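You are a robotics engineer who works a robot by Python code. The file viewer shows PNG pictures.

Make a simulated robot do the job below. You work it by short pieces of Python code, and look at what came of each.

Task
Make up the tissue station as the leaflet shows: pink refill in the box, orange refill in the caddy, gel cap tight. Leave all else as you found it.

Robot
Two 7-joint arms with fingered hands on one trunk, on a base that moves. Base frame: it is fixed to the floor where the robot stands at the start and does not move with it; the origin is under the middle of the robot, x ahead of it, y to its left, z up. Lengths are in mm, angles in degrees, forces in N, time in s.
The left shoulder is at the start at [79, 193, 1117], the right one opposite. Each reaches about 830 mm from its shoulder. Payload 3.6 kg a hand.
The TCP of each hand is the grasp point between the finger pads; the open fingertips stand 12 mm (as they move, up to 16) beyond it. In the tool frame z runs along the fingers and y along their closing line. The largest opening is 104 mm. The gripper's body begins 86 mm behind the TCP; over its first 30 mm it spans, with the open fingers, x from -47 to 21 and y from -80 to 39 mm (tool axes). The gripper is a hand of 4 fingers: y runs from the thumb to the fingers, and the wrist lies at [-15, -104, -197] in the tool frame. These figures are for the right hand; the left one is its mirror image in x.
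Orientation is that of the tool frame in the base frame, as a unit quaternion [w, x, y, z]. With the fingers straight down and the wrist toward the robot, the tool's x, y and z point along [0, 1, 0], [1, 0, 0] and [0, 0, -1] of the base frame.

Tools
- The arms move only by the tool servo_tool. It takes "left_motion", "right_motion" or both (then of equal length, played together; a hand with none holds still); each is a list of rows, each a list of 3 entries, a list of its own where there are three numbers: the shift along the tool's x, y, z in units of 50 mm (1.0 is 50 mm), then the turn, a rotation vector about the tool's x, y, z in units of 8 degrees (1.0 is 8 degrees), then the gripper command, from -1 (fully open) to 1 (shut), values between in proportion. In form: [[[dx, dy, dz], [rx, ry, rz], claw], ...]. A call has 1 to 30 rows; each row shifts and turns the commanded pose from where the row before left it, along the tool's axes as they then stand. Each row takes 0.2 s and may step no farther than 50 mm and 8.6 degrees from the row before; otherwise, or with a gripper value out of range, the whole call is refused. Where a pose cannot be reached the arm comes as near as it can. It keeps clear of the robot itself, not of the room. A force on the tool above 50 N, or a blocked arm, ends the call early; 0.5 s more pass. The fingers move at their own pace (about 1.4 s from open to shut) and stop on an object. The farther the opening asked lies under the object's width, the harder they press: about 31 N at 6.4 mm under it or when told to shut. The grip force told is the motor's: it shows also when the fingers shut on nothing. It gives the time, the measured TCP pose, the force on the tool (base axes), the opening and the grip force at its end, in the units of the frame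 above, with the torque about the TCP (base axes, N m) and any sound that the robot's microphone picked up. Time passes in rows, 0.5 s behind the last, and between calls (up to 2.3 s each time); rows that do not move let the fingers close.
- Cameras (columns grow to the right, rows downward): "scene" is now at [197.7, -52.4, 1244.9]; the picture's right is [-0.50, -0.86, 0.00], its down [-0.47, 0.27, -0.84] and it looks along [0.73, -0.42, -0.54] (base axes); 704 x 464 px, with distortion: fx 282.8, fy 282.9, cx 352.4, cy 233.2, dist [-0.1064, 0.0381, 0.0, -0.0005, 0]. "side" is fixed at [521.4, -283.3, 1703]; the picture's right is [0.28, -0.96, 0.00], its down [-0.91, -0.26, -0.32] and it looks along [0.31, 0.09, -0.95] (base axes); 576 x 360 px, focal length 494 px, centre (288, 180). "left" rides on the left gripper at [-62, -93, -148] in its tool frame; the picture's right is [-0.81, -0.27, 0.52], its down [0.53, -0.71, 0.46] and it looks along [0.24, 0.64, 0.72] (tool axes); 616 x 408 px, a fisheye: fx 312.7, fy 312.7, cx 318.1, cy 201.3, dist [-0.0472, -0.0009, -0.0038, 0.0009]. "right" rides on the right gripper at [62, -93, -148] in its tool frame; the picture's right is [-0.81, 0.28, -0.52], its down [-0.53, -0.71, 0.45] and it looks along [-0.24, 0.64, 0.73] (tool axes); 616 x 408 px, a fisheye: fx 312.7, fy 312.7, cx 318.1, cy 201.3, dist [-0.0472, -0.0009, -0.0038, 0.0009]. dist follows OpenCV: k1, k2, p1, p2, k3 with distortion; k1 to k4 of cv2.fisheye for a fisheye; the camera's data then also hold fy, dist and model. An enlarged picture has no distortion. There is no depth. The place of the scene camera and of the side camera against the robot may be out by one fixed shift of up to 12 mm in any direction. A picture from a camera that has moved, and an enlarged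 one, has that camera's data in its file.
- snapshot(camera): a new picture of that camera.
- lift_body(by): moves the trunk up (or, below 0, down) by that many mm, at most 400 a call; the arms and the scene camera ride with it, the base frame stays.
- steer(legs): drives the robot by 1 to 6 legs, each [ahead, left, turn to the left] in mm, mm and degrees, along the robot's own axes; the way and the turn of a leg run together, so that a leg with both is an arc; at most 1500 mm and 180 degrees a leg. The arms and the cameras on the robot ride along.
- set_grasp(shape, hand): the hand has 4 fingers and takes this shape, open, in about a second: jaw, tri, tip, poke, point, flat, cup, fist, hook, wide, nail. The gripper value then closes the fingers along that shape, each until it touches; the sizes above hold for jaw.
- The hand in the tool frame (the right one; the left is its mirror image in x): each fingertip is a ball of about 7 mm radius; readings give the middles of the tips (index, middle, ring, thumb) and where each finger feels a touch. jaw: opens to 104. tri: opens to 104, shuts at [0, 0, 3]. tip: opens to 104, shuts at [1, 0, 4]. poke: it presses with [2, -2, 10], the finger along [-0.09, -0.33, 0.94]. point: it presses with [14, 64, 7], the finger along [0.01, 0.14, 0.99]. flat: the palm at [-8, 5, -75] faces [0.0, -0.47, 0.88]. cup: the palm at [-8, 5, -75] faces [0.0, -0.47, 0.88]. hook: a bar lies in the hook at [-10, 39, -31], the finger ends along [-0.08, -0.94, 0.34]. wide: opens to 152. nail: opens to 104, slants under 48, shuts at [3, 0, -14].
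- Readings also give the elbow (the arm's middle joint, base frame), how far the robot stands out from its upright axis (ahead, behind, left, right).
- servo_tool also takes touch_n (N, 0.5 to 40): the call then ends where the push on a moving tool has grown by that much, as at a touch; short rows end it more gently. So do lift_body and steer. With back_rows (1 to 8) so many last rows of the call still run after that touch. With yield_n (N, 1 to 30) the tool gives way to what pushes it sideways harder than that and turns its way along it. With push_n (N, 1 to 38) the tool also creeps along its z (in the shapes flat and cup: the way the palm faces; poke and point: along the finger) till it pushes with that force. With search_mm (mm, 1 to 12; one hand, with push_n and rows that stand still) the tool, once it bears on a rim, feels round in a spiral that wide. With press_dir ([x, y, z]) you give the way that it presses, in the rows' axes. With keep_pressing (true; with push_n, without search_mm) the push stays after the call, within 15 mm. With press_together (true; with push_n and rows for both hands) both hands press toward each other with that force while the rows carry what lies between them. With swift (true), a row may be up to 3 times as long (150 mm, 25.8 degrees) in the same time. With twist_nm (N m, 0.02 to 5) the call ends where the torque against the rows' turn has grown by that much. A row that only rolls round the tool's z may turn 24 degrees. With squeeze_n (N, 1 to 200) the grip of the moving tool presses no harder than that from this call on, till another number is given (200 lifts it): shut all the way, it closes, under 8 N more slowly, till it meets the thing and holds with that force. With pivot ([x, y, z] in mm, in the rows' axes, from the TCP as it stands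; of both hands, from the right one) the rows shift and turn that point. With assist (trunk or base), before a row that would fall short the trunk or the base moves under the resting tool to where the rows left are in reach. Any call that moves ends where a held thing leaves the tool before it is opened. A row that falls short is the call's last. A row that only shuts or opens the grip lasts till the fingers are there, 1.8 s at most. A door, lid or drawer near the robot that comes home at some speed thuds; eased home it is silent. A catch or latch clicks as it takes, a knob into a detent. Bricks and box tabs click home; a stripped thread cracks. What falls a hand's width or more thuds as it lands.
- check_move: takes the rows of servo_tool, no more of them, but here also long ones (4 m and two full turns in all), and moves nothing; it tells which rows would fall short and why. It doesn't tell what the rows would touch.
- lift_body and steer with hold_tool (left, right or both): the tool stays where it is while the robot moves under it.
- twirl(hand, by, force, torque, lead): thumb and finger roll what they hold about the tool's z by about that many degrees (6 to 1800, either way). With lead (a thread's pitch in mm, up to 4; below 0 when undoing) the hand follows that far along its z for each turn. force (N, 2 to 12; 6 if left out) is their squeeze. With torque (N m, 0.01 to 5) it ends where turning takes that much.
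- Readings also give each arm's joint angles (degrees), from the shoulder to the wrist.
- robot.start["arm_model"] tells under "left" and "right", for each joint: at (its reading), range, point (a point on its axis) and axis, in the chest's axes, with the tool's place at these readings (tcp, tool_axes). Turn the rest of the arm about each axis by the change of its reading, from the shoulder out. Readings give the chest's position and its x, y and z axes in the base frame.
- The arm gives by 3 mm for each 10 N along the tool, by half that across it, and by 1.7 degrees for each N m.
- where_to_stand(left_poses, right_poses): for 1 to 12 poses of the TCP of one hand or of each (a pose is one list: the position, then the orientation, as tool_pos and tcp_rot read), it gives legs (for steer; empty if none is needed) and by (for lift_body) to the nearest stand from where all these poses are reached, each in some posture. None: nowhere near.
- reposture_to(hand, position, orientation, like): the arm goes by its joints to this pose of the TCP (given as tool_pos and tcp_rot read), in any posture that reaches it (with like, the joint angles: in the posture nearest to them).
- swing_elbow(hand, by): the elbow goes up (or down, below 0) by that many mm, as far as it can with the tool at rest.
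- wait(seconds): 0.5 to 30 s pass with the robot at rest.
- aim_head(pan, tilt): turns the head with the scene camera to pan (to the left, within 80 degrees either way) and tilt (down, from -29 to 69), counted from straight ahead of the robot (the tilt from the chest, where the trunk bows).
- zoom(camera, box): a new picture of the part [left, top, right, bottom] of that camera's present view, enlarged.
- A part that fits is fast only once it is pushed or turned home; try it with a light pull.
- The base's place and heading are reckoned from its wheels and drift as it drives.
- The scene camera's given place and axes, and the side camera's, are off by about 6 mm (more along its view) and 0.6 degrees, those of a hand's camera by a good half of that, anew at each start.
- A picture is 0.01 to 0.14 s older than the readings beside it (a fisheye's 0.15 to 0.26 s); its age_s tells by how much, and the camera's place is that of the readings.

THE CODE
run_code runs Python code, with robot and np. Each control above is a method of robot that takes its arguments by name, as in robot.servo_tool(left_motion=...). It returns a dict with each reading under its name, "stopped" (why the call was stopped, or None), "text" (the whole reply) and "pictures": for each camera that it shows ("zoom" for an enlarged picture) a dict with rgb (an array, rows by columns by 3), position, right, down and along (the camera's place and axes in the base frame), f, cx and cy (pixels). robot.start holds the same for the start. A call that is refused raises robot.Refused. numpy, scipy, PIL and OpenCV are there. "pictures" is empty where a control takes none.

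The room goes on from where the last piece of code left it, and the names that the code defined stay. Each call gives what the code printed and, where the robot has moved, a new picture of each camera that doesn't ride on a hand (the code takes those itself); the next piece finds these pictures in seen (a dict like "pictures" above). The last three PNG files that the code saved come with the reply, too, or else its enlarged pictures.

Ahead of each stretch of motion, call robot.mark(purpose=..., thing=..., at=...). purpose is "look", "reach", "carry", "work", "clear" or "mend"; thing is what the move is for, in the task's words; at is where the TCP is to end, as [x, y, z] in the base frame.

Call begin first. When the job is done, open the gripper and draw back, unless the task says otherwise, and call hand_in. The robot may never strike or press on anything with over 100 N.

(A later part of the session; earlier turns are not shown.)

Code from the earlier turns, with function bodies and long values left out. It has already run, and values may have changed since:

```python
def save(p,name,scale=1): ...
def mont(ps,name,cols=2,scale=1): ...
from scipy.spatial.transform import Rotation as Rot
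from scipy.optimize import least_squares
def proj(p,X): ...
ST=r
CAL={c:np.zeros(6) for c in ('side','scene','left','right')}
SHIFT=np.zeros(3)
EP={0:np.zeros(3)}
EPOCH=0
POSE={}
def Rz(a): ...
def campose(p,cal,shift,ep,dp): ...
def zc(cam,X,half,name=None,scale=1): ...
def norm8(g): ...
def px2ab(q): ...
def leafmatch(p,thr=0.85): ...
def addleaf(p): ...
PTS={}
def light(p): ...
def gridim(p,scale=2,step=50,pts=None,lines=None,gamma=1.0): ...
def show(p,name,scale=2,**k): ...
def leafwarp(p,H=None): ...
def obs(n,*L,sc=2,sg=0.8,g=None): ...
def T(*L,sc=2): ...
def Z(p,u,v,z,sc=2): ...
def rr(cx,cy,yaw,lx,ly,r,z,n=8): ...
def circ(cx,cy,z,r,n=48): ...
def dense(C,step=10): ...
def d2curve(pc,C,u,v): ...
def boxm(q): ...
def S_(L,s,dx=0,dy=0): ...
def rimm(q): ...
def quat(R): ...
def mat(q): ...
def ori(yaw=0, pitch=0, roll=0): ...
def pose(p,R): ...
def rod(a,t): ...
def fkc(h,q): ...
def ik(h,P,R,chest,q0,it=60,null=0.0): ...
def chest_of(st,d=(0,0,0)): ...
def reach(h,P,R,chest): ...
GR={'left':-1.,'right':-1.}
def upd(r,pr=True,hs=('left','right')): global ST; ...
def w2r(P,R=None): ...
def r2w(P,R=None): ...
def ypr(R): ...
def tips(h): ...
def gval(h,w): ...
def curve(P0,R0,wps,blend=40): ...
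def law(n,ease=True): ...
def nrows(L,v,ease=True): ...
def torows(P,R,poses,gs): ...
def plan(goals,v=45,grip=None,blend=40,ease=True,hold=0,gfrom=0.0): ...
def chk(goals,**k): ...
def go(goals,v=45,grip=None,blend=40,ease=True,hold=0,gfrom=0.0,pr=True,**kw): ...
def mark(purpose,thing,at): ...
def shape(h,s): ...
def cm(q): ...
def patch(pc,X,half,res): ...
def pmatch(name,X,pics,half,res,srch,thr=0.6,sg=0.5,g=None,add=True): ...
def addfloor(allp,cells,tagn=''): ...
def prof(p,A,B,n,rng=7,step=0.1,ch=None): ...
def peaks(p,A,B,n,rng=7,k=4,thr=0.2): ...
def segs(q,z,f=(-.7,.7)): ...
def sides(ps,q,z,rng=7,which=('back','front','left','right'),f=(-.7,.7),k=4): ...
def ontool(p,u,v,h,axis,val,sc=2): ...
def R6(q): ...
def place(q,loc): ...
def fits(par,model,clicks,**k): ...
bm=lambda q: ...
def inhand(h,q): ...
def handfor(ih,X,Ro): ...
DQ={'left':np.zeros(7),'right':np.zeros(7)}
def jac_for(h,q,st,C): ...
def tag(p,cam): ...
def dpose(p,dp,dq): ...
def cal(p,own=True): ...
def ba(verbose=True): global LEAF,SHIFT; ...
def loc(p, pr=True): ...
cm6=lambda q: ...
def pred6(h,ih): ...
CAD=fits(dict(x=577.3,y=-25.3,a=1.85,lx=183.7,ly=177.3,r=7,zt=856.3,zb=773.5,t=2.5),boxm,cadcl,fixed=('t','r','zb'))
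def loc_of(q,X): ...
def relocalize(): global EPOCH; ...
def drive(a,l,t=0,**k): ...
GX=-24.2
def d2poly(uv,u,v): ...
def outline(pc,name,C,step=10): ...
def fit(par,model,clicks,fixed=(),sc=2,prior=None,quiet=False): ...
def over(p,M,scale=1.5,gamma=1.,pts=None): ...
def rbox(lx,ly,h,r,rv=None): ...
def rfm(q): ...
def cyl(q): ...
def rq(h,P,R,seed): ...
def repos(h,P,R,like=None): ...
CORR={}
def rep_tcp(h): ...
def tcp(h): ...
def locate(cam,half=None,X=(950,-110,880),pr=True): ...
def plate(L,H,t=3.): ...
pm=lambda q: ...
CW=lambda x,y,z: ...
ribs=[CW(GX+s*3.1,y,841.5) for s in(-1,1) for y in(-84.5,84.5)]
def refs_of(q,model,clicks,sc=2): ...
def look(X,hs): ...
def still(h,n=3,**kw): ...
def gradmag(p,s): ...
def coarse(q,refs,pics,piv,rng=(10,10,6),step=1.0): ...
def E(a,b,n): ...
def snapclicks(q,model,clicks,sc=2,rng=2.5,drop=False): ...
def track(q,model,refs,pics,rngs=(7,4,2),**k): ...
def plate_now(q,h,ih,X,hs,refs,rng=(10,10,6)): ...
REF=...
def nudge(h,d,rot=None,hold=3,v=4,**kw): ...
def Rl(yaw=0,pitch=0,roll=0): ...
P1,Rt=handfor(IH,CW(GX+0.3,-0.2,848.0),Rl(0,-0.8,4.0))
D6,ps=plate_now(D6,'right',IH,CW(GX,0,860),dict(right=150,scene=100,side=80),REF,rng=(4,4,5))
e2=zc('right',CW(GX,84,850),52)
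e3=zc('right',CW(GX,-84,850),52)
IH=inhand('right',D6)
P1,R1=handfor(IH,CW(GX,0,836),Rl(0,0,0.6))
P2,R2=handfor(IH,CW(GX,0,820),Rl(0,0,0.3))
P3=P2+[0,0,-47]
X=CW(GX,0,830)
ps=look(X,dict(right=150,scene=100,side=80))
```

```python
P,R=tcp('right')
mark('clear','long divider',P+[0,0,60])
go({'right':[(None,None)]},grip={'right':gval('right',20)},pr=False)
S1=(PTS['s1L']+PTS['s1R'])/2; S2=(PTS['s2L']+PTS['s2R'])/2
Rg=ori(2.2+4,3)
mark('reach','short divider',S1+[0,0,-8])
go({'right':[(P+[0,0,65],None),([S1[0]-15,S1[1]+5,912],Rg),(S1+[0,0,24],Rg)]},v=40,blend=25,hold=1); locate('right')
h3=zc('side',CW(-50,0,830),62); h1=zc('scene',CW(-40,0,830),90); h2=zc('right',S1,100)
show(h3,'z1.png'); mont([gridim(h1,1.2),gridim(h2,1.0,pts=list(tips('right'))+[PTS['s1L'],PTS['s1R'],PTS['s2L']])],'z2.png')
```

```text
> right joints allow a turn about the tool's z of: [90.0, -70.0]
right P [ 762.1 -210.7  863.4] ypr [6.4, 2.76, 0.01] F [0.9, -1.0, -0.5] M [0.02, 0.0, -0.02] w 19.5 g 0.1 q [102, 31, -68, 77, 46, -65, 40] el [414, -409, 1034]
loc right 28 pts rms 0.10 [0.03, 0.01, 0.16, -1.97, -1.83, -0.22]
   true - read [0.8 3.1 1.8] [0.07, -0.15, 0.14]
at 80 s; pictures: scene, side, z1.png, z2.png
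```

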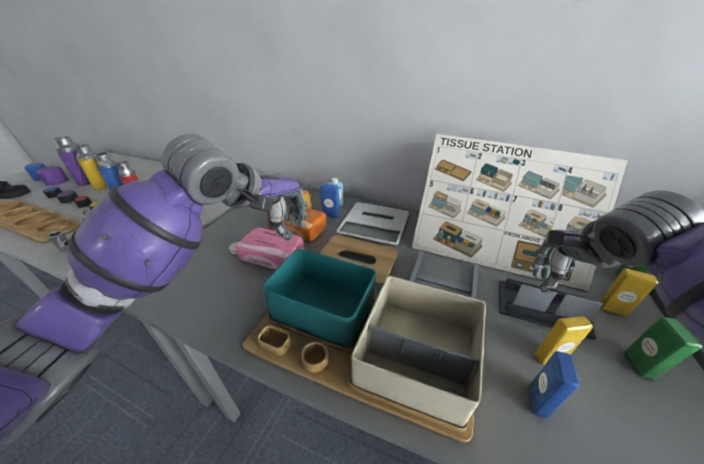

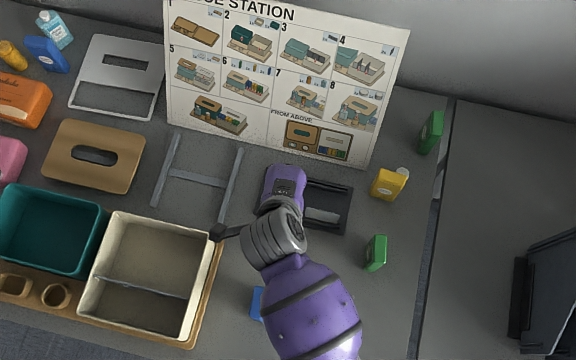

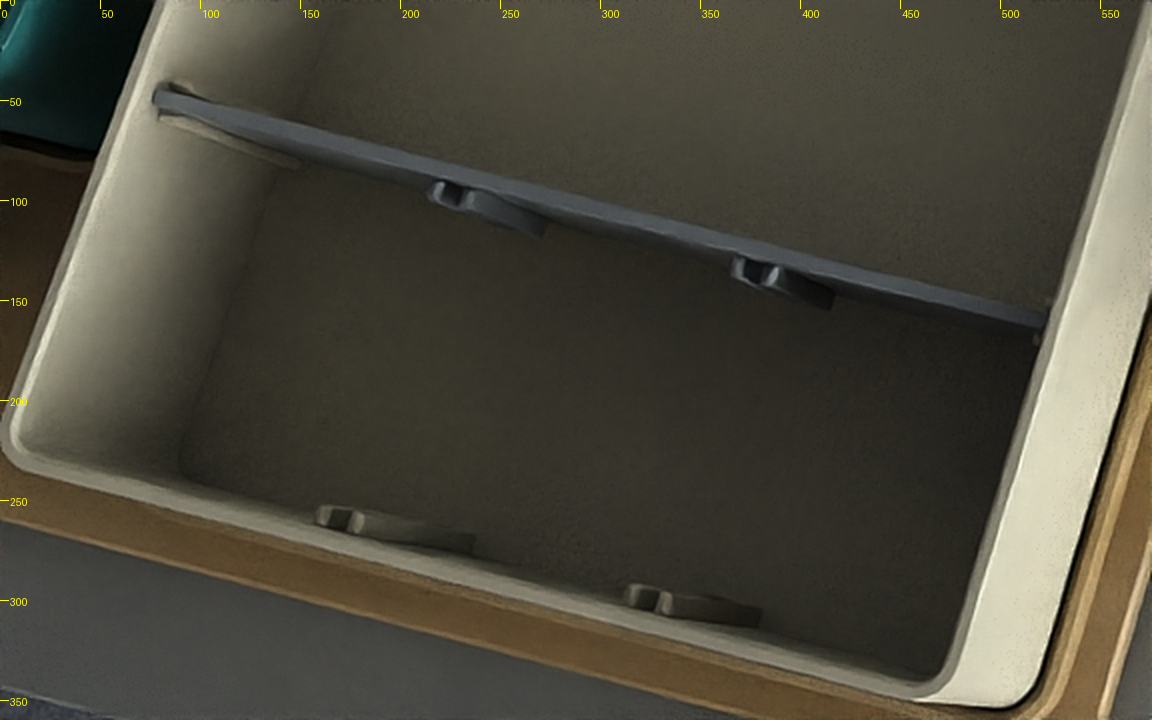

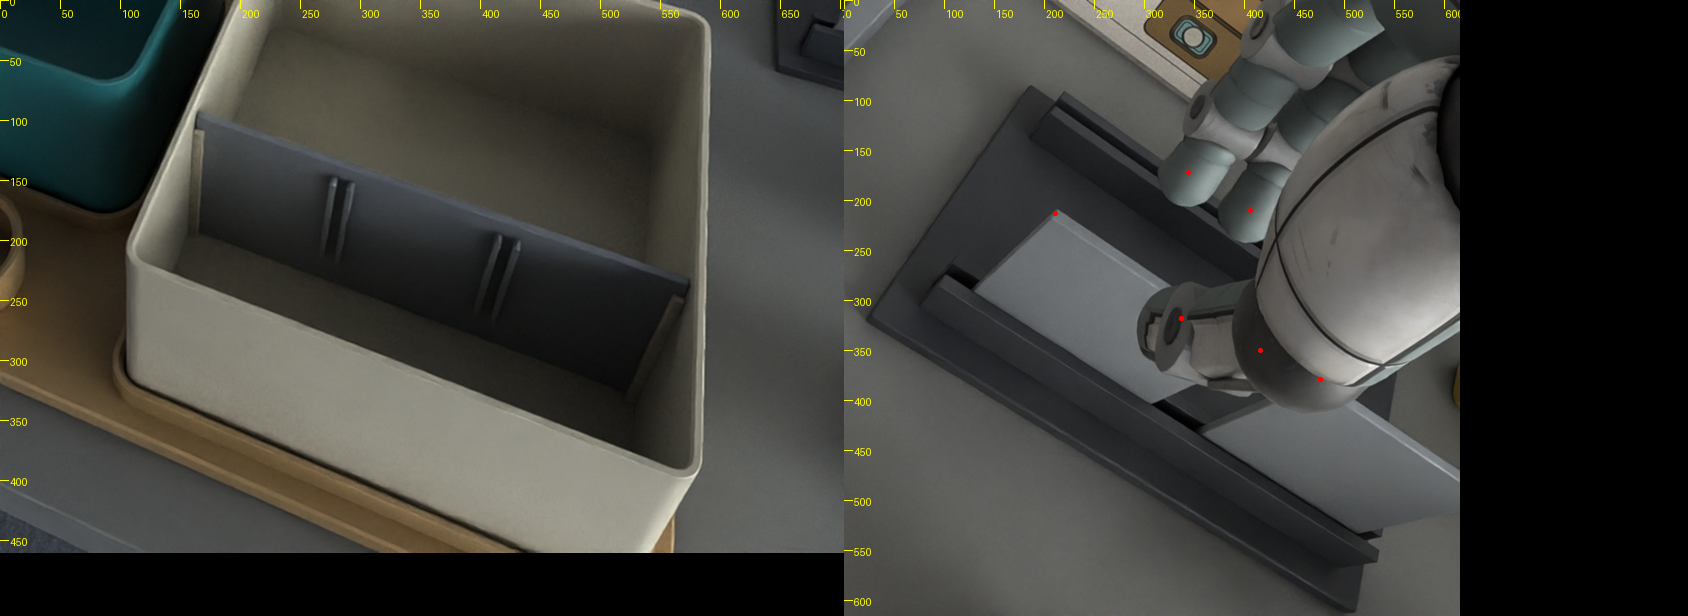

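```python
OFFS={'left':[np.zeros(3)],'right':[np.array([0,3.3,1.8])]*3}
def tcp(h):
    P,R=rep_tcp(h); c=CORR.get(h)
    if c is not None and c[0]==(EPOCH,)+tuple(ST[h+'_tool_pos']): return c[1].copy(),c[2].copy()
    return P+np.mean(OFFS[h][-4:],0),R
_locate=locate
def locate(cam,half=None,X=(950,-110,880),pr=True):
    ok=_locate(cam,half,X,False)
    if ok and cam in DQ:
        o=CORR[cam][1]-rep_tcp(cam)[0]; OFFS[cam].append(o)
        if pr: print('   located',cam,'true',CORR[cam][1],'true-read',o)
    elif not ok: print('   not located',cam)
    return ok
sides([h3,h1],CAD,856.1,which=('front','left','right'),f=(-.85,-.5),rng=4,k=3)
A=T((h3,440,190),(h1,334*2/1.2,181*2/1.2)); B=T((h3,773,275),(h1,517*2/1.2,243*2/1.2))
for u,v in ((440,190),(471,197),(742,267),(773,275),(324,516),(357,522),(634,595),(667,602)): print(loc_of(CAD,Z(h3,u,v,842)),end=' ')
print('top of long divider',loc_of(CAD,T((h3,156,96),(h1,199*2/1.2,116*2/1.2))))
Pg=np.array([S1[0]-0.3,S1[1],833.0])
go({'right':[(Pg,Rg)]},v=14,pr=False)
go({'right':[(None,None)]},grip={'right':1.0},hold=2,squeeze_n=8)
P,R=tcp('right')
mark('carry','short divider',P+[0,0,110])
go({'right':[(P+[0,0,30],None),(P+[-10,10,112],None)]},v=22,hold=1); locate('right'); print(ST['right_fingertips'])
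P,R=tcp('right'); ps=look(P+[0,0,-28],dict(right=110,scene=59))
show(ps[0],'z1.png',1.5,gamma=.8); show(ps[1],'z2.png',1.5,gamma=.8)
```

```text
front side  slope  0.03 [(-3.5, 50), (-0.5, -97), (1.8, -50)]
front scene slope -0.54 [(-2.5, 145), (-0.3, 31)]
left  side  slope  0.41 [(-3.7, 40), (-2.4, -137), (-0.4, -132)]
left  scene slope  0.24 [(-3.2, 30), (-2.0, -79), (0.1, -131)]
right side  slope -0.20 [(-0.7, 98), (1.5, 174)]
right scene slope  0.24 [(-0.6, 85), (1.1, 76), (1.7, -166)]
[548.8   5.  842. ] res [0.4 0.4]
[551.3 -59.2 842.8] res [0.5 0.5]
[-27.4  30.8 842. ] [-27.2  24.9 842. ] [-27.2 -27.3 842. ] [-27.2 -33.3 842. ] [-86.8  31.1 842. ] [-86.4  25.  842. ] [-86.4 -27.2 842. ] [-86.1 -33.3 842. ] [549.9  58.6 848.5] res [0.1 0.1]
top of long divider [-24.1  84.7 848.5]
  > right joints allow a turn about the tool's z of: [80.0, -70.0]
right P [ 762.6 -207.7  832.1] ypr [5.75, 2.83, -0.22] F [-0.1, -0.5, 0.7] M [0.01, -0.04, -0.02] w 0.6 g 7.9 q [99, 30, -69, 75, 44, -61, 41] el [414, -406, 1018]
    right_mean force [0.17, 0.07, 0.19]
    right_touch [[9.3, 1.8, 3.7], [-8.0, 1.2, 2.6], None, [0.5, -2.3, 3.0]]
  > right joints allow a turn about the tool's z of: [90.0, -70.0]
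right P [ 753.8 -198.9  945.8] ypr [5.75, 2.83, -0.22] F [-1.0, -0.6, -0.5] M [-0.01, 0.0, 0.01] w 0.7 g 8.0 q [109, 31, -66, 81, 50, -74, 40] el [427, -407, 1067]
    right_touch [[8.0, 1.9, 3.9], [-8.5, 1.5, 3.0], None, [-0.3, -1.7, 2.7]]
   located right true [ 754.2 -198.3  946.1] true-read [0.4 3.9 2.1]
[[8.3, 7.0, 4.1], [-7.5, 5.9, 3.5], [-24.9, -5.3, -65.1], [0.4, -7.1, 2.1]]
at 85 s; pictures: scene, side, z1.png, z2.png
```

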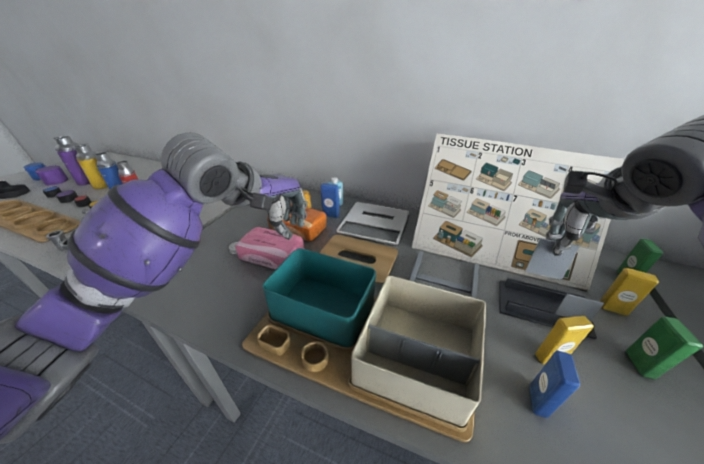

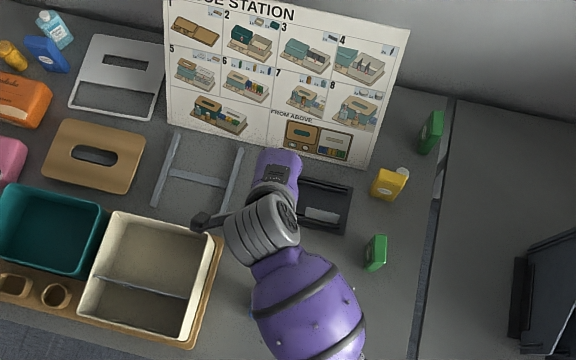

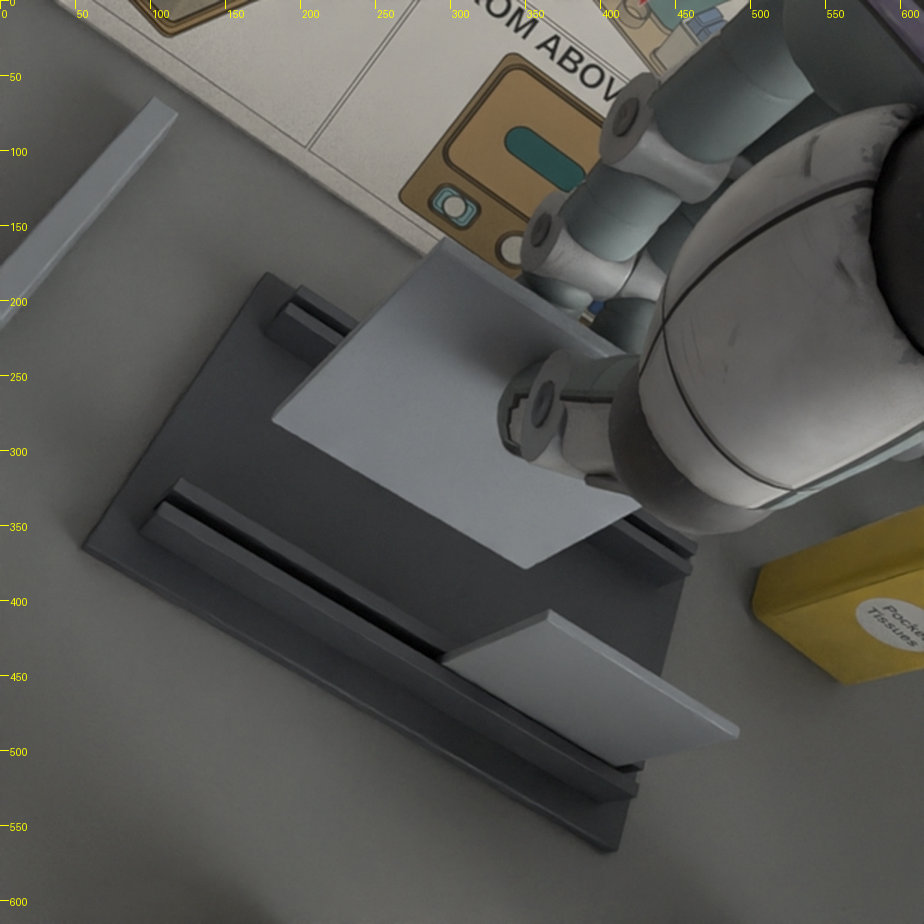

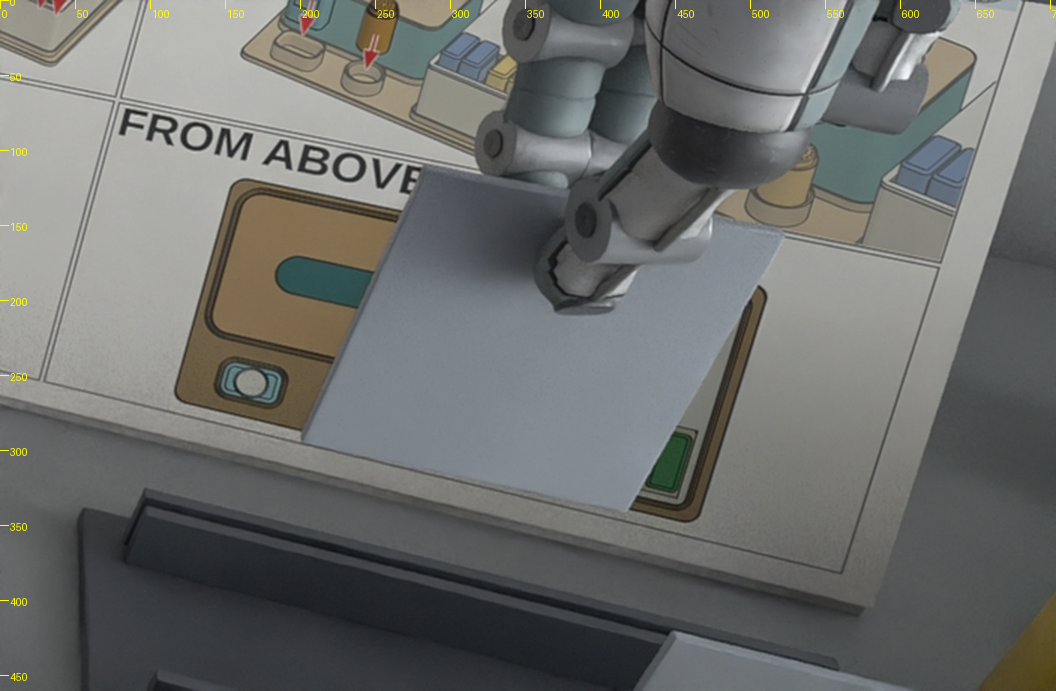

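```python
cl=[(ps[0],'H',[(410,271),(340,344),(290,401),(320,449),(450,524),(510,559),(570,545),(620,517),(480,261),(560,313)]),
    (ps[1],'H',[(400,219),(350,334),(315,412),(350,451),(480,479),(600,505),(660,457),(740,312),(765,262),(450,170),(750,226)])]
SD=fits(dict(x=754,y=-198,z=882,a=2,b=0,c=0,L=61.6,h=73,t=3),pm,cl,sc=1.5,fixed=('t',))
SD.update(L=61.6,h=73.); IH=inhand('right',SD); print(IH[0])
l=30.8
REFS=[('right','H',np.vstack([E([-1.5,27,0],[-1.5,-27,0],7),E([-1.5,l,6],[-1.5,l,66],6),E([-1.5,-l,4],[-1.5,-l,26],3),E([1.5,27,73],[1.5,5,73],3)])),
      ('scene','H',np.vstack([E([-1.5,27,0],[-1.5,-27,0],5),E([0,l,6],[0,l,66],6),E([0,-l,6],[0,-l,60],5)]))]
Pt,Rt=handfor(IH,CW(-57,27.95,860),Rl(90)); print(Pt,ypr(Rt))
P,R=tcp('right'); G={'right':[((P+Pt)/2+[0,0,12],None if False else (Rot.from_matrix(R)*Rot.from_rotvec(Rot.from_matrix(R.T@Rt).as_rotvec()*.5)).as_matrix()),(Pt+[0,0,16],Rt),(Pt,Rt)]}
print(robot.check_move(**plan({'right':G['right']+[(Pt+[0,0,-84],Rt)]},v=45))['text'])
```

```text
x=752.35(0.3) y=-201.19(0.2) z=882.49(0.3) a=2.88(0.4) b=2.22(0.5) c=-1.39(0.2) L=60.72(0.2) h=71.59(0.6) | res rms 1.33 max 3.8
[-2.6 -5.5 63.4]
[517.9   0.  923.7] [94.95, 5.35, 1.17]
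every row is in reach
right fingertips at the last pose, as now bent (base frame): [[507.0, 4.0, 834.0], [523.0, 4.0, 835.0], [543.0, -12.0, 902.0], [516.0, -9.0, 835.0]]
at 85 s; pictures: scene, side
```

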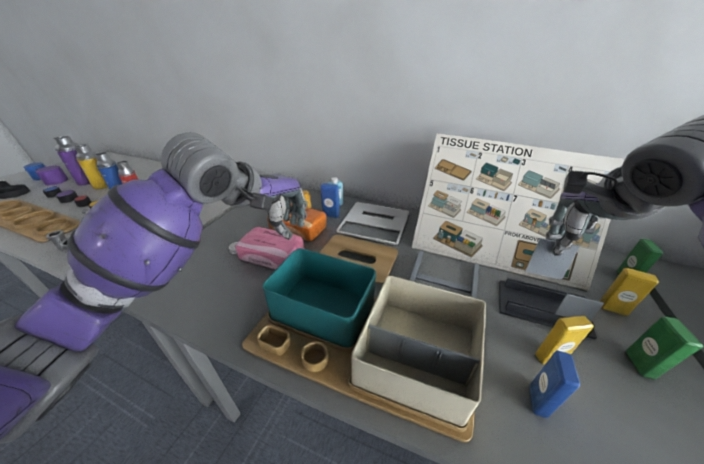

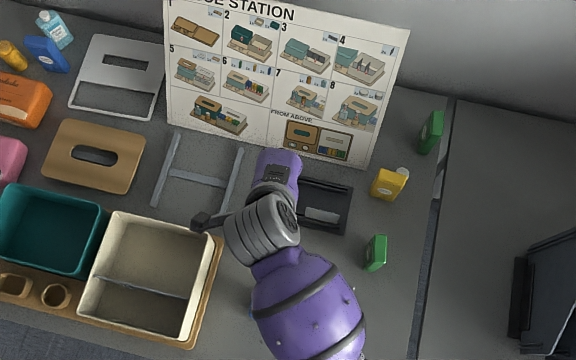

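```python
mark('carry','short divider',Pt)
go(G,v=38,blend=25,hold=1); locate('right'); locate('scene')
SD.update(pred6('right',IH)); print({k:round(v,1) for k,v in SD.items()})
X=CW(-57,28,870); ps=look(X,dict(right=120,scene=65,side=55))
ribs2=[CW(x,y+s*3.05,842) for x in(-27.2,-86.5) for y in(27.95,-30.3) for s in(-1,1)]
save(over(ps[0],pm(SD),1.6,.8,pts=ribs2),'z1.png'); save(over(ps[1],pm(SD),1.5,.8,pts=ribs2),'z2.png'); save(over(ps[2],pm(SD),1.5,.8,pts=ribs2),'z3.png')
```

```text
> right joints allow a turn about the tool's z of: [180.0, -150.0]
right P [515.4   0.1 925.1] ypr [95.06, 5.45, 1.26] F [-0.4, 0.4, 0.0] M [0.04, 0.01, 0.02] w 0.6 g 8.2 q [101, 24, -65, 102, 92, -70, -24] el [429, -373, 1025]
    right_touch [[8.2, 1.2, 3.9], [-7.8, 0.6, 2.5], None, [0.0, -2.4, 3.0]]
   located right true [515.5  -2.4 927.9] true-read [0.2 1.  4.7]
{'x': np.float64(517.0), 'y': np.float64(-1.7), 'z': np.float64(864.2), 'a': np.float64(92.4), 'b': np.float64(-0.1), 'c': np.float64(-0.2), 'L': 61.6, 'h': 73.0, 't': 3}
at 89 s; pictures: scene, side, z1.png, z2.png, z3.png
```

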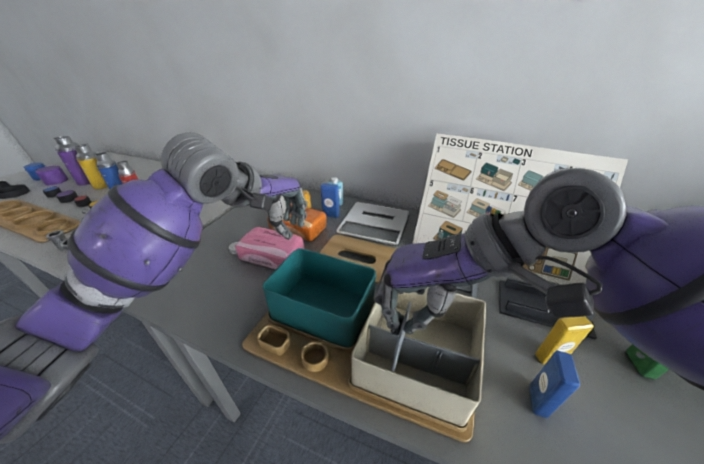

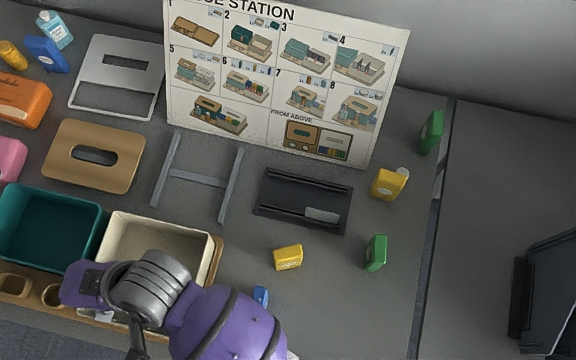

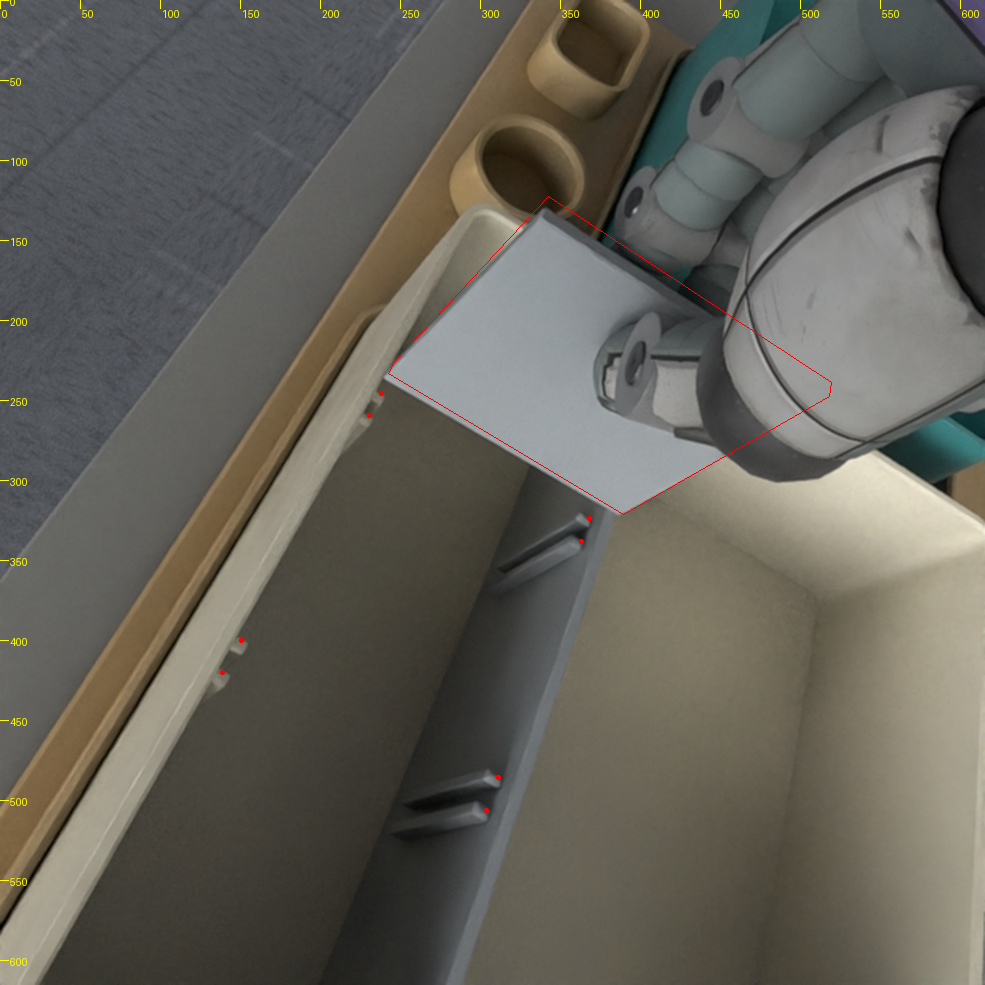

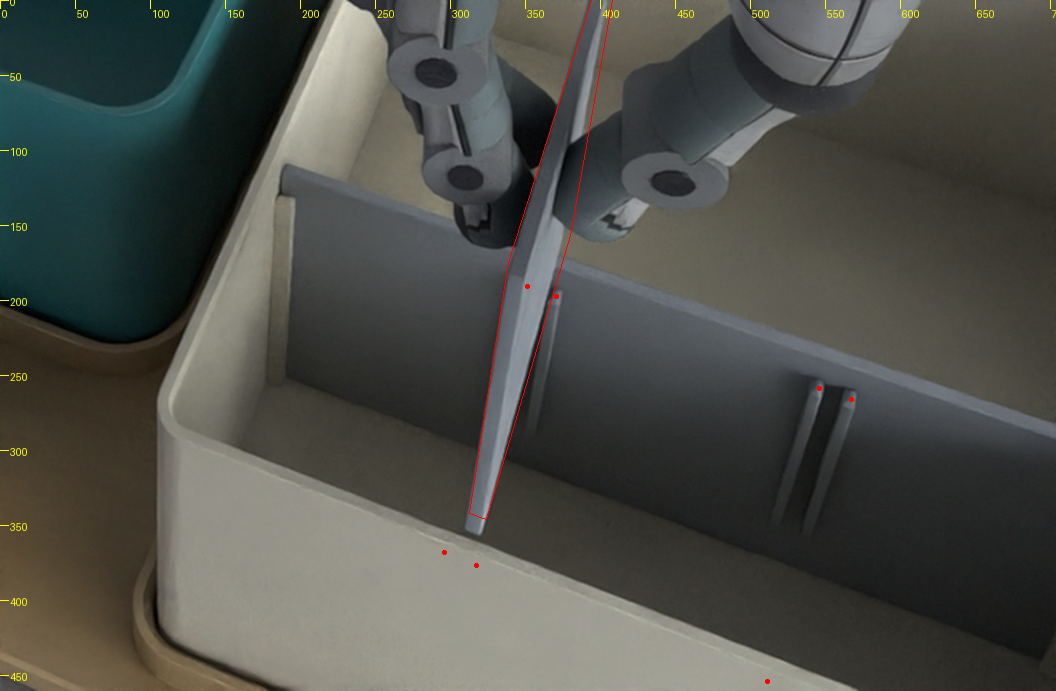

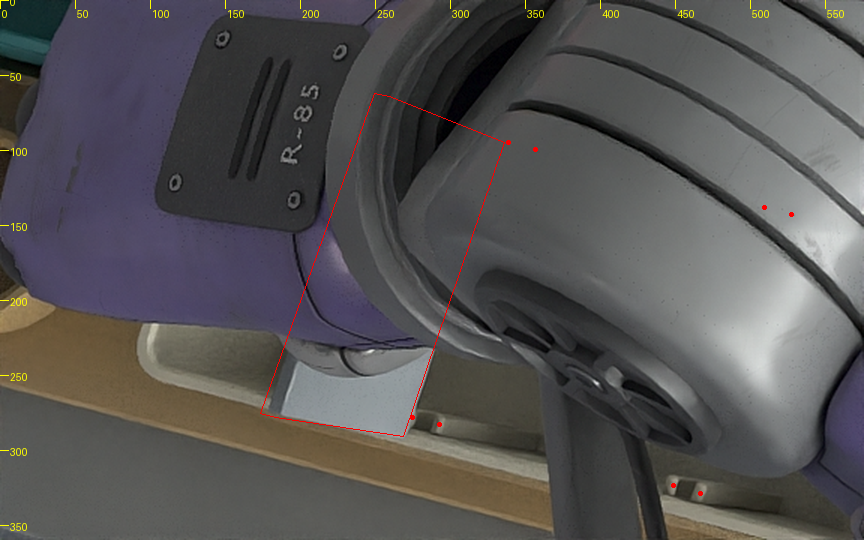

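```python
def locpts(p,XU,sc,sg=1.0,pr=True):
    raw=p['raw'] if p.get('calibrated') else p; X=np.array([a for a,b in XU],float); uv=np.array([b for a,b in XU],float)/sc; x0=POSE.get(p['key'],np.zeros(6)).copy()
    def res(x):
        R,C=campose(raw,CAL[p['cam']],SHIFT,EP[p['ep']],dpose(raw,x,DQ)); q=dict(raw); q.update(position=C,right=R[0],down=R[1],along=R[2])
        return np.r_[(proj(q,X)-uv).ravel()/sg,(x-x0)/([.1]*3+[2]*3)]
    s=least_squares(res,x0,loss='soft_l1'); POSE[p['key']]=s.x; cam=p['cam']
    if cam in DQ:
        R0_,C0=campose(raw,np.zeros(6),SHIFT,EP[p['ep']],np.zeros(6)); R1,C1=campose(raw,np.zeros(6),SHIFT,EP[p['ep']],dpose(raw,s.x,DQ))
        P,R=rep_tcp(cam); Q=R1.T@R0_; CORR[cam]=((EPOCH,)+tuple(ST[cam+'_tool_pos']),C1+Q@(P-C0),Q@R)
    if pr: print('pinned: change',np.round(s.x-x0,2).tolist(),'rms px %.2f'%np.sqrt(((s.fun[:-6]*sg)**2).mean()))
# ribs2 order: divider (L-,L+,R-,R+), front wall (L-,L+,R-,R+)
RIBUV=[(575,545),(583,520),(480,812),(492,779),(364,424),(376,400),(220,681),(239,647)]
locpts(ps[0],list(zip(ribs2,RIBUV)),1.6)
cl=[(ps[0],'H',S_([(500,255),(420,341),(430,404),(520,457),(600,505),(660,492),(700,470),(580,228),(680,291)],1.6)),
    (ps[1],'H',S_([(500,340),(480,450),(468,515),(474,534),(492,490),(530,360),(560,255),(560,125),(585,35),(600,40)],1.5)),
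    (ps[2],'H',S_([(300,419),(380,431),(418,395),(280,380)],1.5))]
SD=fits(SD,pm,cl,fixed=('t',)); print('in caddy frame',loc_of(CAD,[SD['x'],SD['y'],SD['z']]),SD['a']-CAD['a'])
mont([over(ps[0],pm(SD),1.1,.8,pts=ribs2),over(ps[1],pm(SD),1.2,.8,pts=ribs2)],'z1.png')
```

```text
pinned: change [0.04, -0.06, -0.1, 1.7, -2.39, -2.73] rms px 0.92
x=516.81(0.2) y=-0.68(0.2) z=862.61(0.6) a=93.86(0.3) b=-1.37(0.2) c=0.79(0.3) L=62.56(0.3) h=76.60(0.8) | res rms 2.23 max 7.4
in caddy frame [-59.4  26.7 862.6] 91.77034366603239
at 89 s; pictures: z1.png
```

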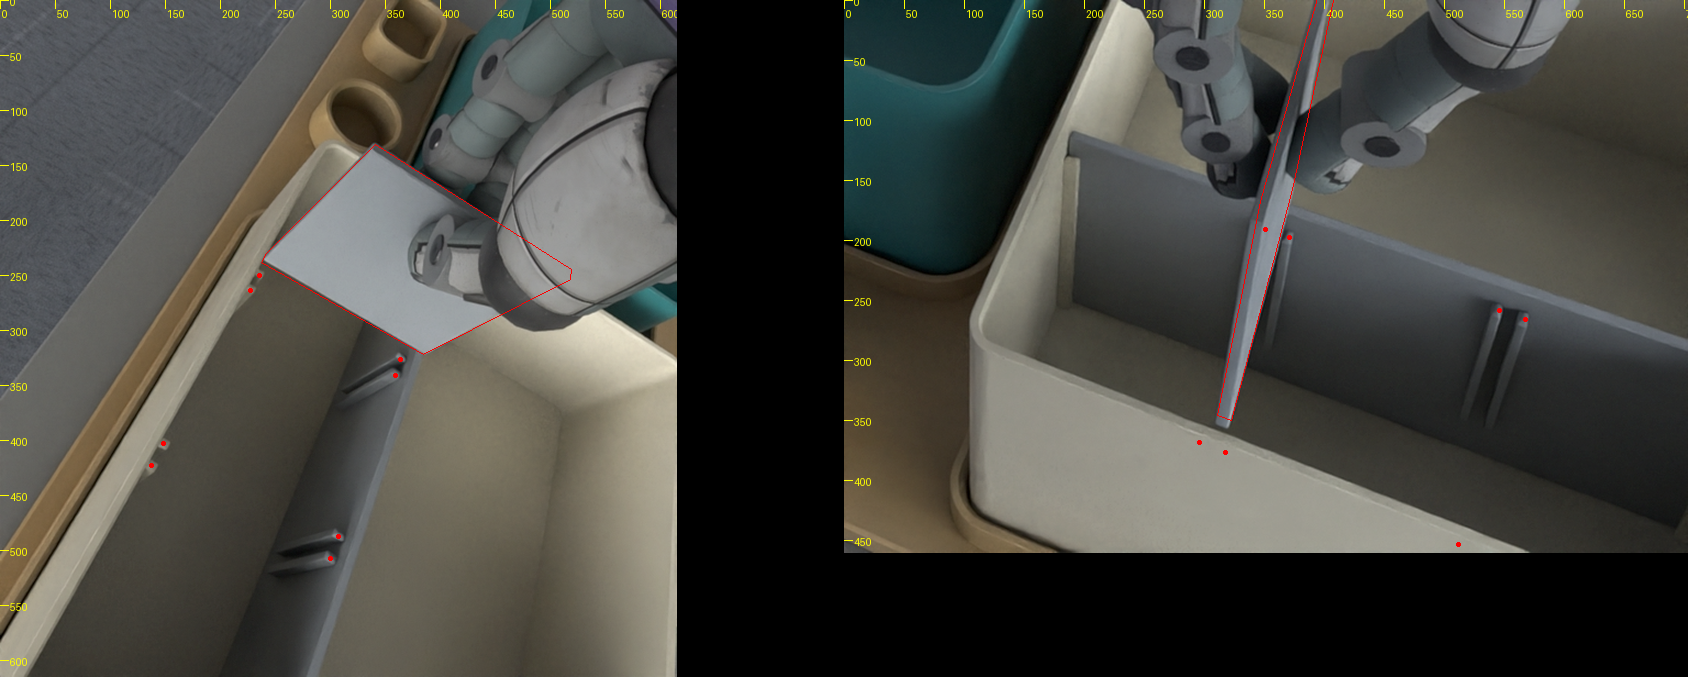

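```python
A=T((ps[1],481,535),(ps[2],404,434),sc=1.5); B=T((ps[1],529,278),(ps[2],279,416),sc=1.5); print(loc_of(CAD,A),loc_of(CAD,B),np.linalg.norm(A-B))
print('hand cam sees them at',proj(cal(ps[0]),A)*1.6,proj(cal(ps[0]),B)*1.6,' observed (384,378) (543,219)')
locate('right'); locpts(ps[0],list(zip(ribs2,RIBUV))+[(A,(384,378)),(B,(543,219))],1.6)
SD.update(L=61.6,h=72.5); SD=fits(SD,pm,cl,fixed=('t','L','h')); print('in caddy frame',loc_of(CAD,[SD['x'],SD['y'],SD['z']]),SD['a']-CAD['a'])
```

```text
[486.3  -3.4 859.2] res [0.6 0.6]
[486.3  -4.7 934.9] res [0.3 0.3]
[-89.9  25.1 859.2] [-90.   23.8 934.9] 75.67370226230727
hand cam sees them at [378.2 386.2] [528.1 228.5]  observed (384,378) (543,219)
   located right true [515.5  -2.5 927.8] true-read [0.2 0.9 4.6]
pinned: change [-0.02, -0.19, 0.0, 0.53, -1.18, -1.2] rms px 2.30
x=516.64(0.3) y=-1.10(0.1) z=863.35(0.3) a=93.23(0.2) b=-0.65(0.1) c=0.78(0.4) | res rms 2.56 max 9.9
in caddy frame [-59.5  26.3 863.3] 91.14057003418651
at 89 s; pictures: 455_zoom.png
```

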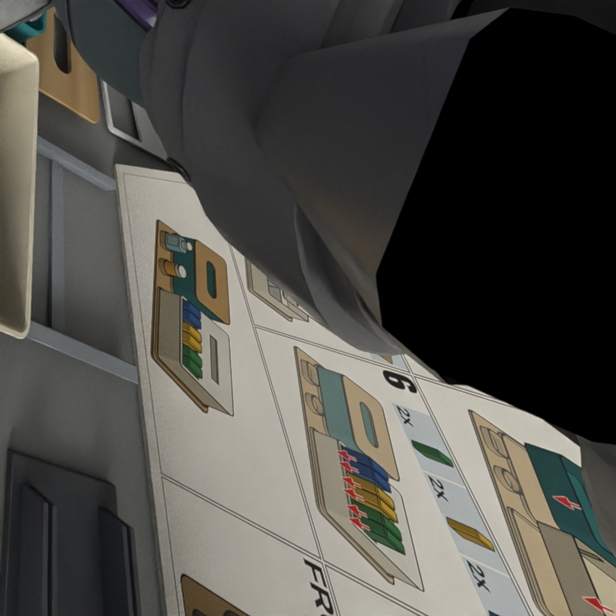

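```python
SD['z']=861.5; IH=inhand('right',SD)
P1,R1=handfor(IH,CW(-56.0,27.95,859),Rl(90)); P2,_=handfor(IH,CW(-56.0,27.95,852),Rl(90)); P3,_=handfor(IH,CW(-57.2,27.95,850.5),Rl(90)); P4,_=handfor(IH,CW(-57.2,27.95,845),Rl(90))
mark('carry','short divider',P4)
go({'right':[(P1,R1),(P2,R1),(P3,R1),(P4,R1)]},v=4,blend=0.5,ease=False,touch_n=3); locate('right')
SD.update(pred6('right',IH)); X=CW(-57,28,860); ps=look(X,dict(right=90,scene=59,side=48))
save(over(ps[0],pm(SD),1.4,.8,pts=ribs2),'z1.png'); save(over(ps[1],pm(SD),1.5,.8,pts=ribs2),'z2.png'); save(over(ps[2],pm(SD),1.3,.8,pts=ribs2),'z3.png')
```

```text
> right joints allow a turn about the tool's z of: [180.0, -150.0]
right P [518.2   0.7 908.1] ypr [93.72, 4.72, 0.54] F [0.5, 0.1, -0.1] M [-0.03, -0.02, -0.03] w 0.6 g 7.9 q [99, 24, -66, 102, 88, -69, -23] el [429, -372, 1017]
    right_touch [[7.8, 0.6, 3.9], [-8.1, 1.1, 3.7], None, [0.0, -2.0, 2.7]]
   located right true [516.6  -0.3 906.5] true-read [-1.4  1.3  1.7]
at 91 s; pictures: scene, side, z1.png, z2.png, z3.png
```

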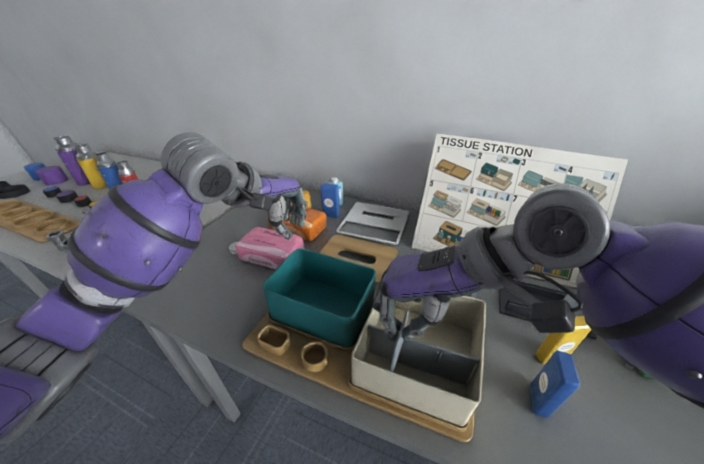

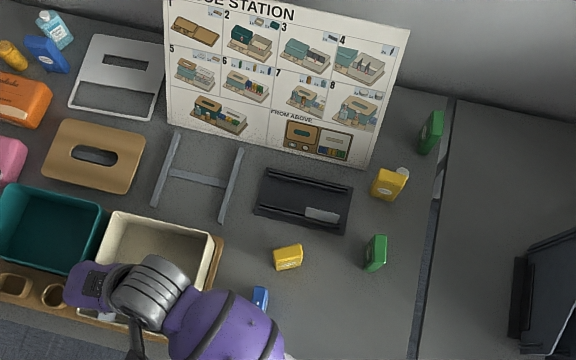

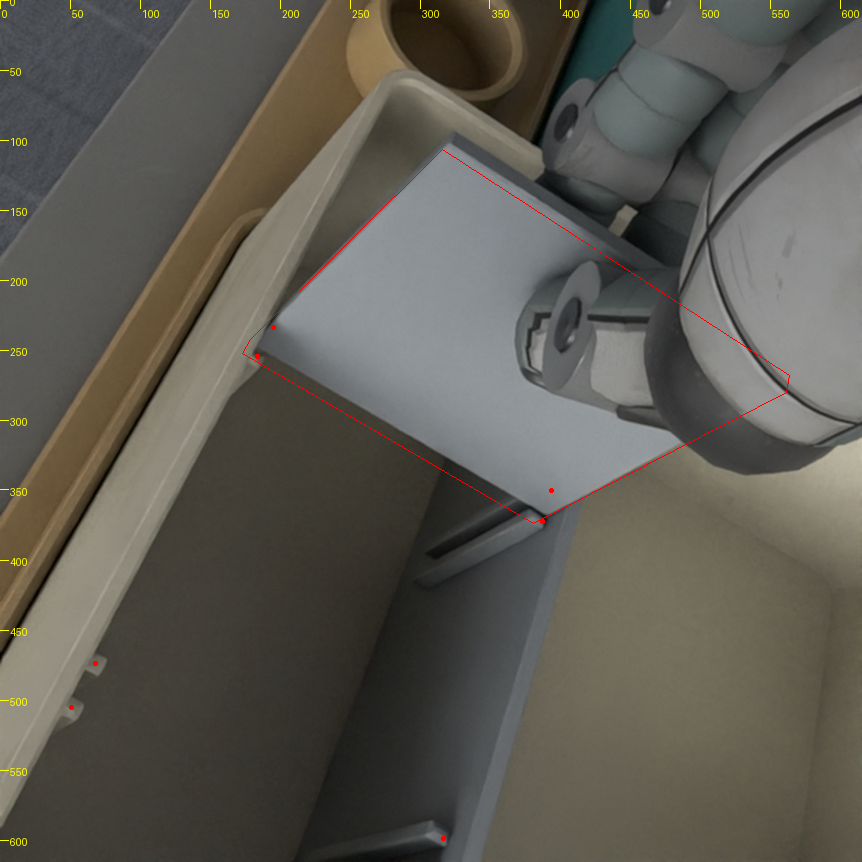

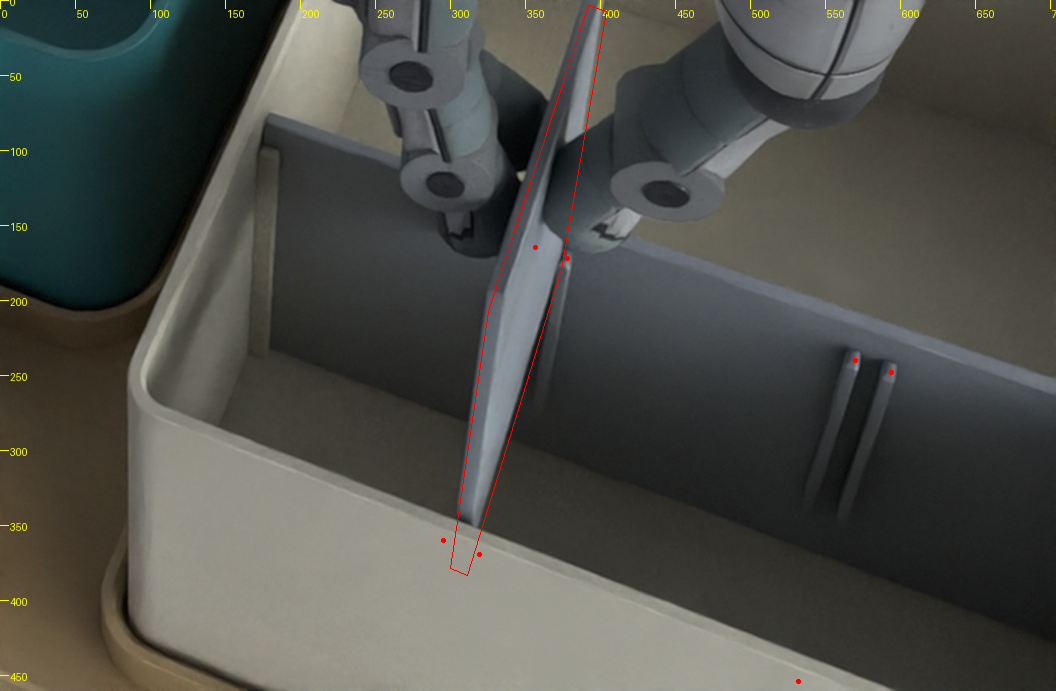

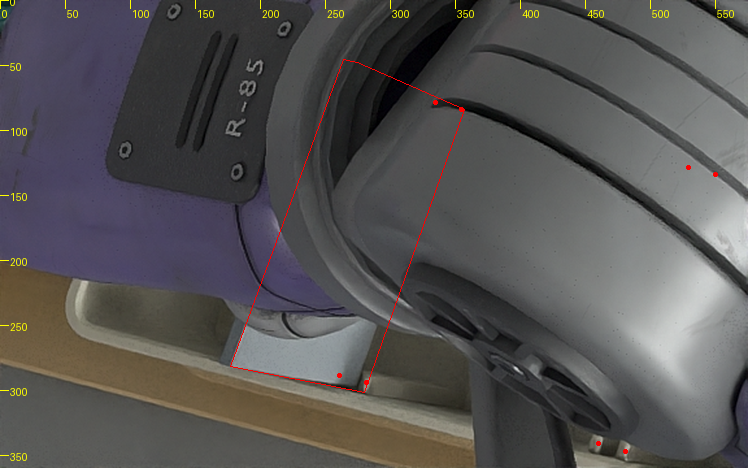

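```python
import inspect
print(tcp('right'), ypr(tcp('right')[1]))
print(GR, SD, IH)
```

```text
<lambda> (q)
(array([516.6,  -0.3, 906.5]), array([[-1. , -0.1, -0. ],
       [-0.1,  1. ,  0.1],
       [ 0. ,  0.1, -1. ]])) [93.84, 4.79, 0.43]
{'left': 0.6153846153846154, 'right': 1.0} {'x': np.float64(518.3883265903157), 'y': np.float64(-0.05132851169225619), 'z': np.float64(838.1011043980506), 'a': np.float64(91.86076064588856), 'b': np.float64(0.08459768011345656), 'c': np.float64(0.34641831818693347), 'L': 61.6, 'h': 72.5, 't': 3} (array([-2.3, -5.6, 68.1]), array([[-0. ,  1. ,  0. ],
       [ 1. ,  0. ,  0.1],
       [ 0.1,  0. , -1. ]]))
at 91 s; pictures: none, as the robot has not moved
```

```python
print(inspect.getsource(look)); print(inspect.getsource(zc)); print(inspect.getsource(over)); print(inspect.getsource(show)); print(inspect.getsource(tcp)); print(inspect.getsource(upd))
X=CW(-57,27.95,845); print(X)
pa=zc('scene',X,90); pb=zc('side',X,90)
show(pa,'a',1); show(pb,'b',1)
```

```text
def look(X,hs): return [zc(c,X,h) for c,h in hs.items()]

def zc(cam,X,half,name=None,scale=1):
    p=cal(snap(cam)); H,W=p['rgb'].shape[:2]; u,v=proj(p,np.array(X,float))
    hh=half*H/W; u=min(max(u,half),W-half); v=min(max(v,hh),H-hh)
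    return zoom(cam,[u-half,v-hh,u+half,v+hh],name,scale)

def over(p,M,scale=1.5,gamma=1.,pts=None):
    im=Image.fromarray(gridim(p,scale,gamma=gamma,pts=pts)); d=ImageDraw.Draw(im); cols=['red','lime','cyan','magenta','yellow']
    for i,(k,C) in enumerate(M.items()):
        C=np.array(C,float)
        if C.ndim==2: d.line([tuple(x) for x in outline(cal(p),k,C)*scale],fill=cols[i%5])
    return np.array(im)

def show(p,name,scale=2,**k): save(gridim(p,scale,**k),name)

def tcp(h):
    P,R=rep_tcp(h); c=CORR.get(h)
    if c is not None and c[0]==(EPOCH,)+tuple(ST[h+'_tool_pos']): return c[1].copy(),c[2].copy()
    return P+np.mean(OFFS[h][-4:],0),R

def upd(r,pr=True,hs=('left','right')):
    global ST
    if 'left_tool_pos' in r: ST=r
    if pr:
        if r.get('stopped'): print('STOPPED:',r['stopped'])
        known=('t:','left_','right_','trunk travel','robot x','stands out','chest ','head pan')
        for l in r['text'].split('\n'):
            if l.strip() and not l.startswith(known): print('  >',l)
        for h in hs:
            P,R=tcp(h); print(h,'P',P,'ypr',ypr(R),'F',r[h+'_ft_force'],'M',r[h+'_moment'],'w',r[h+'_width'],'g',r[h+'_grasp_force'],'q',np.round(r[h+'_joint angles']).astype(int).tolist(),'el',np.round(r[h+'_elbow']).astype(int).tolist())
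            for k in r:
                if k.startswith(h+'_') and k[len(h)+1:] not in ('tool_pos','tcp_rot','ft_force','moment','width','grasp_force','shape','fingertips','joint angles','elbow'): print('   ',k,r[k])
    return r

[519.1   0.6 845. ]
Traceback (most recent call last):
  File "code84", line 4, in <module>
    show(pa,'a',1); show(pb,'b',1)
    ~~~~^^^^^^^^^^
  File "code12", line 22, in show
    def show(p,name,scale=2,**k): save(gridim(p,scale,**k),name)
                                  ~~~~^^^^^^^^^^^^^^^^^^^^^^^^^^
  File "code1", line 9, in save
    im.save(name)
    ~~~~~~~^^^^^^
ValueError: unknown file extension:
at 91 s; pictures: 467_zoom.png, 469_zoom.png
```

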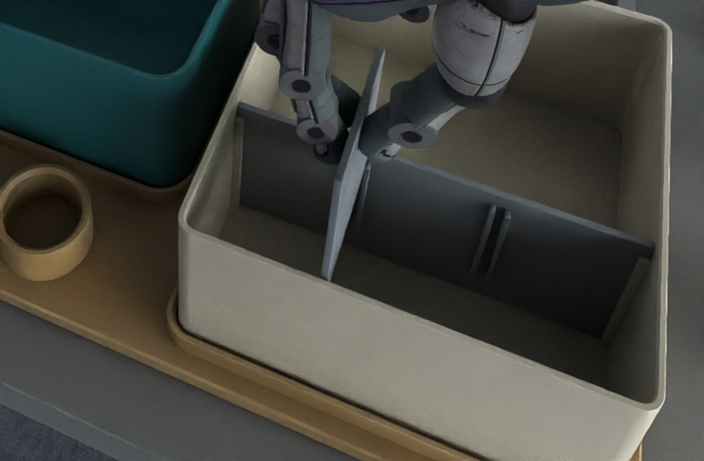

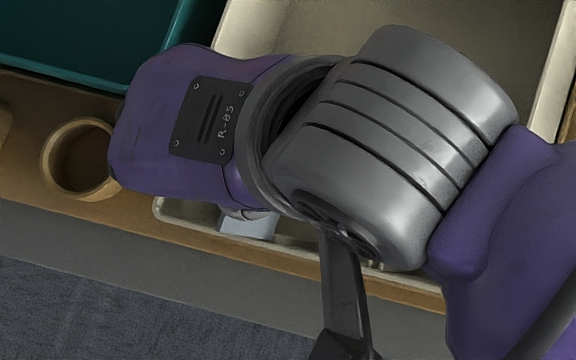

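```python
P,R=tcp('right')
mark('carry','short divider',(P+[0,0,-69]).tolist())
r=go({'right':[(P+np.array([0,0,-69.]),R)]},v=5,ease=False,touch_n=4.5,hold=2)
pa=zc('scene',X,90); show(pa,'a.png',1)
```

```text
> right joints allow a turn about the tool's z of: [180.0, -150.0]
right P [517.    1.5 839.8] ypr [93.83, 4.83, 0.53] F [-0.3, -0.4, 4.0] M [0.0, 0.01, 0.0] w 0.7 g 7.7 q [93, 24, -70, 100, 84, -63, -28] el [412, -375, 981]
    right_mean force [-0.12, -0.71, 3.97]
    right_touch [[7.9, 0.8, 4.0], [-7.9, 1.3, 3.0], None, [-0.3, -2.5, 2.7]]
at 94 s; pictures: scene, side, a.png
```

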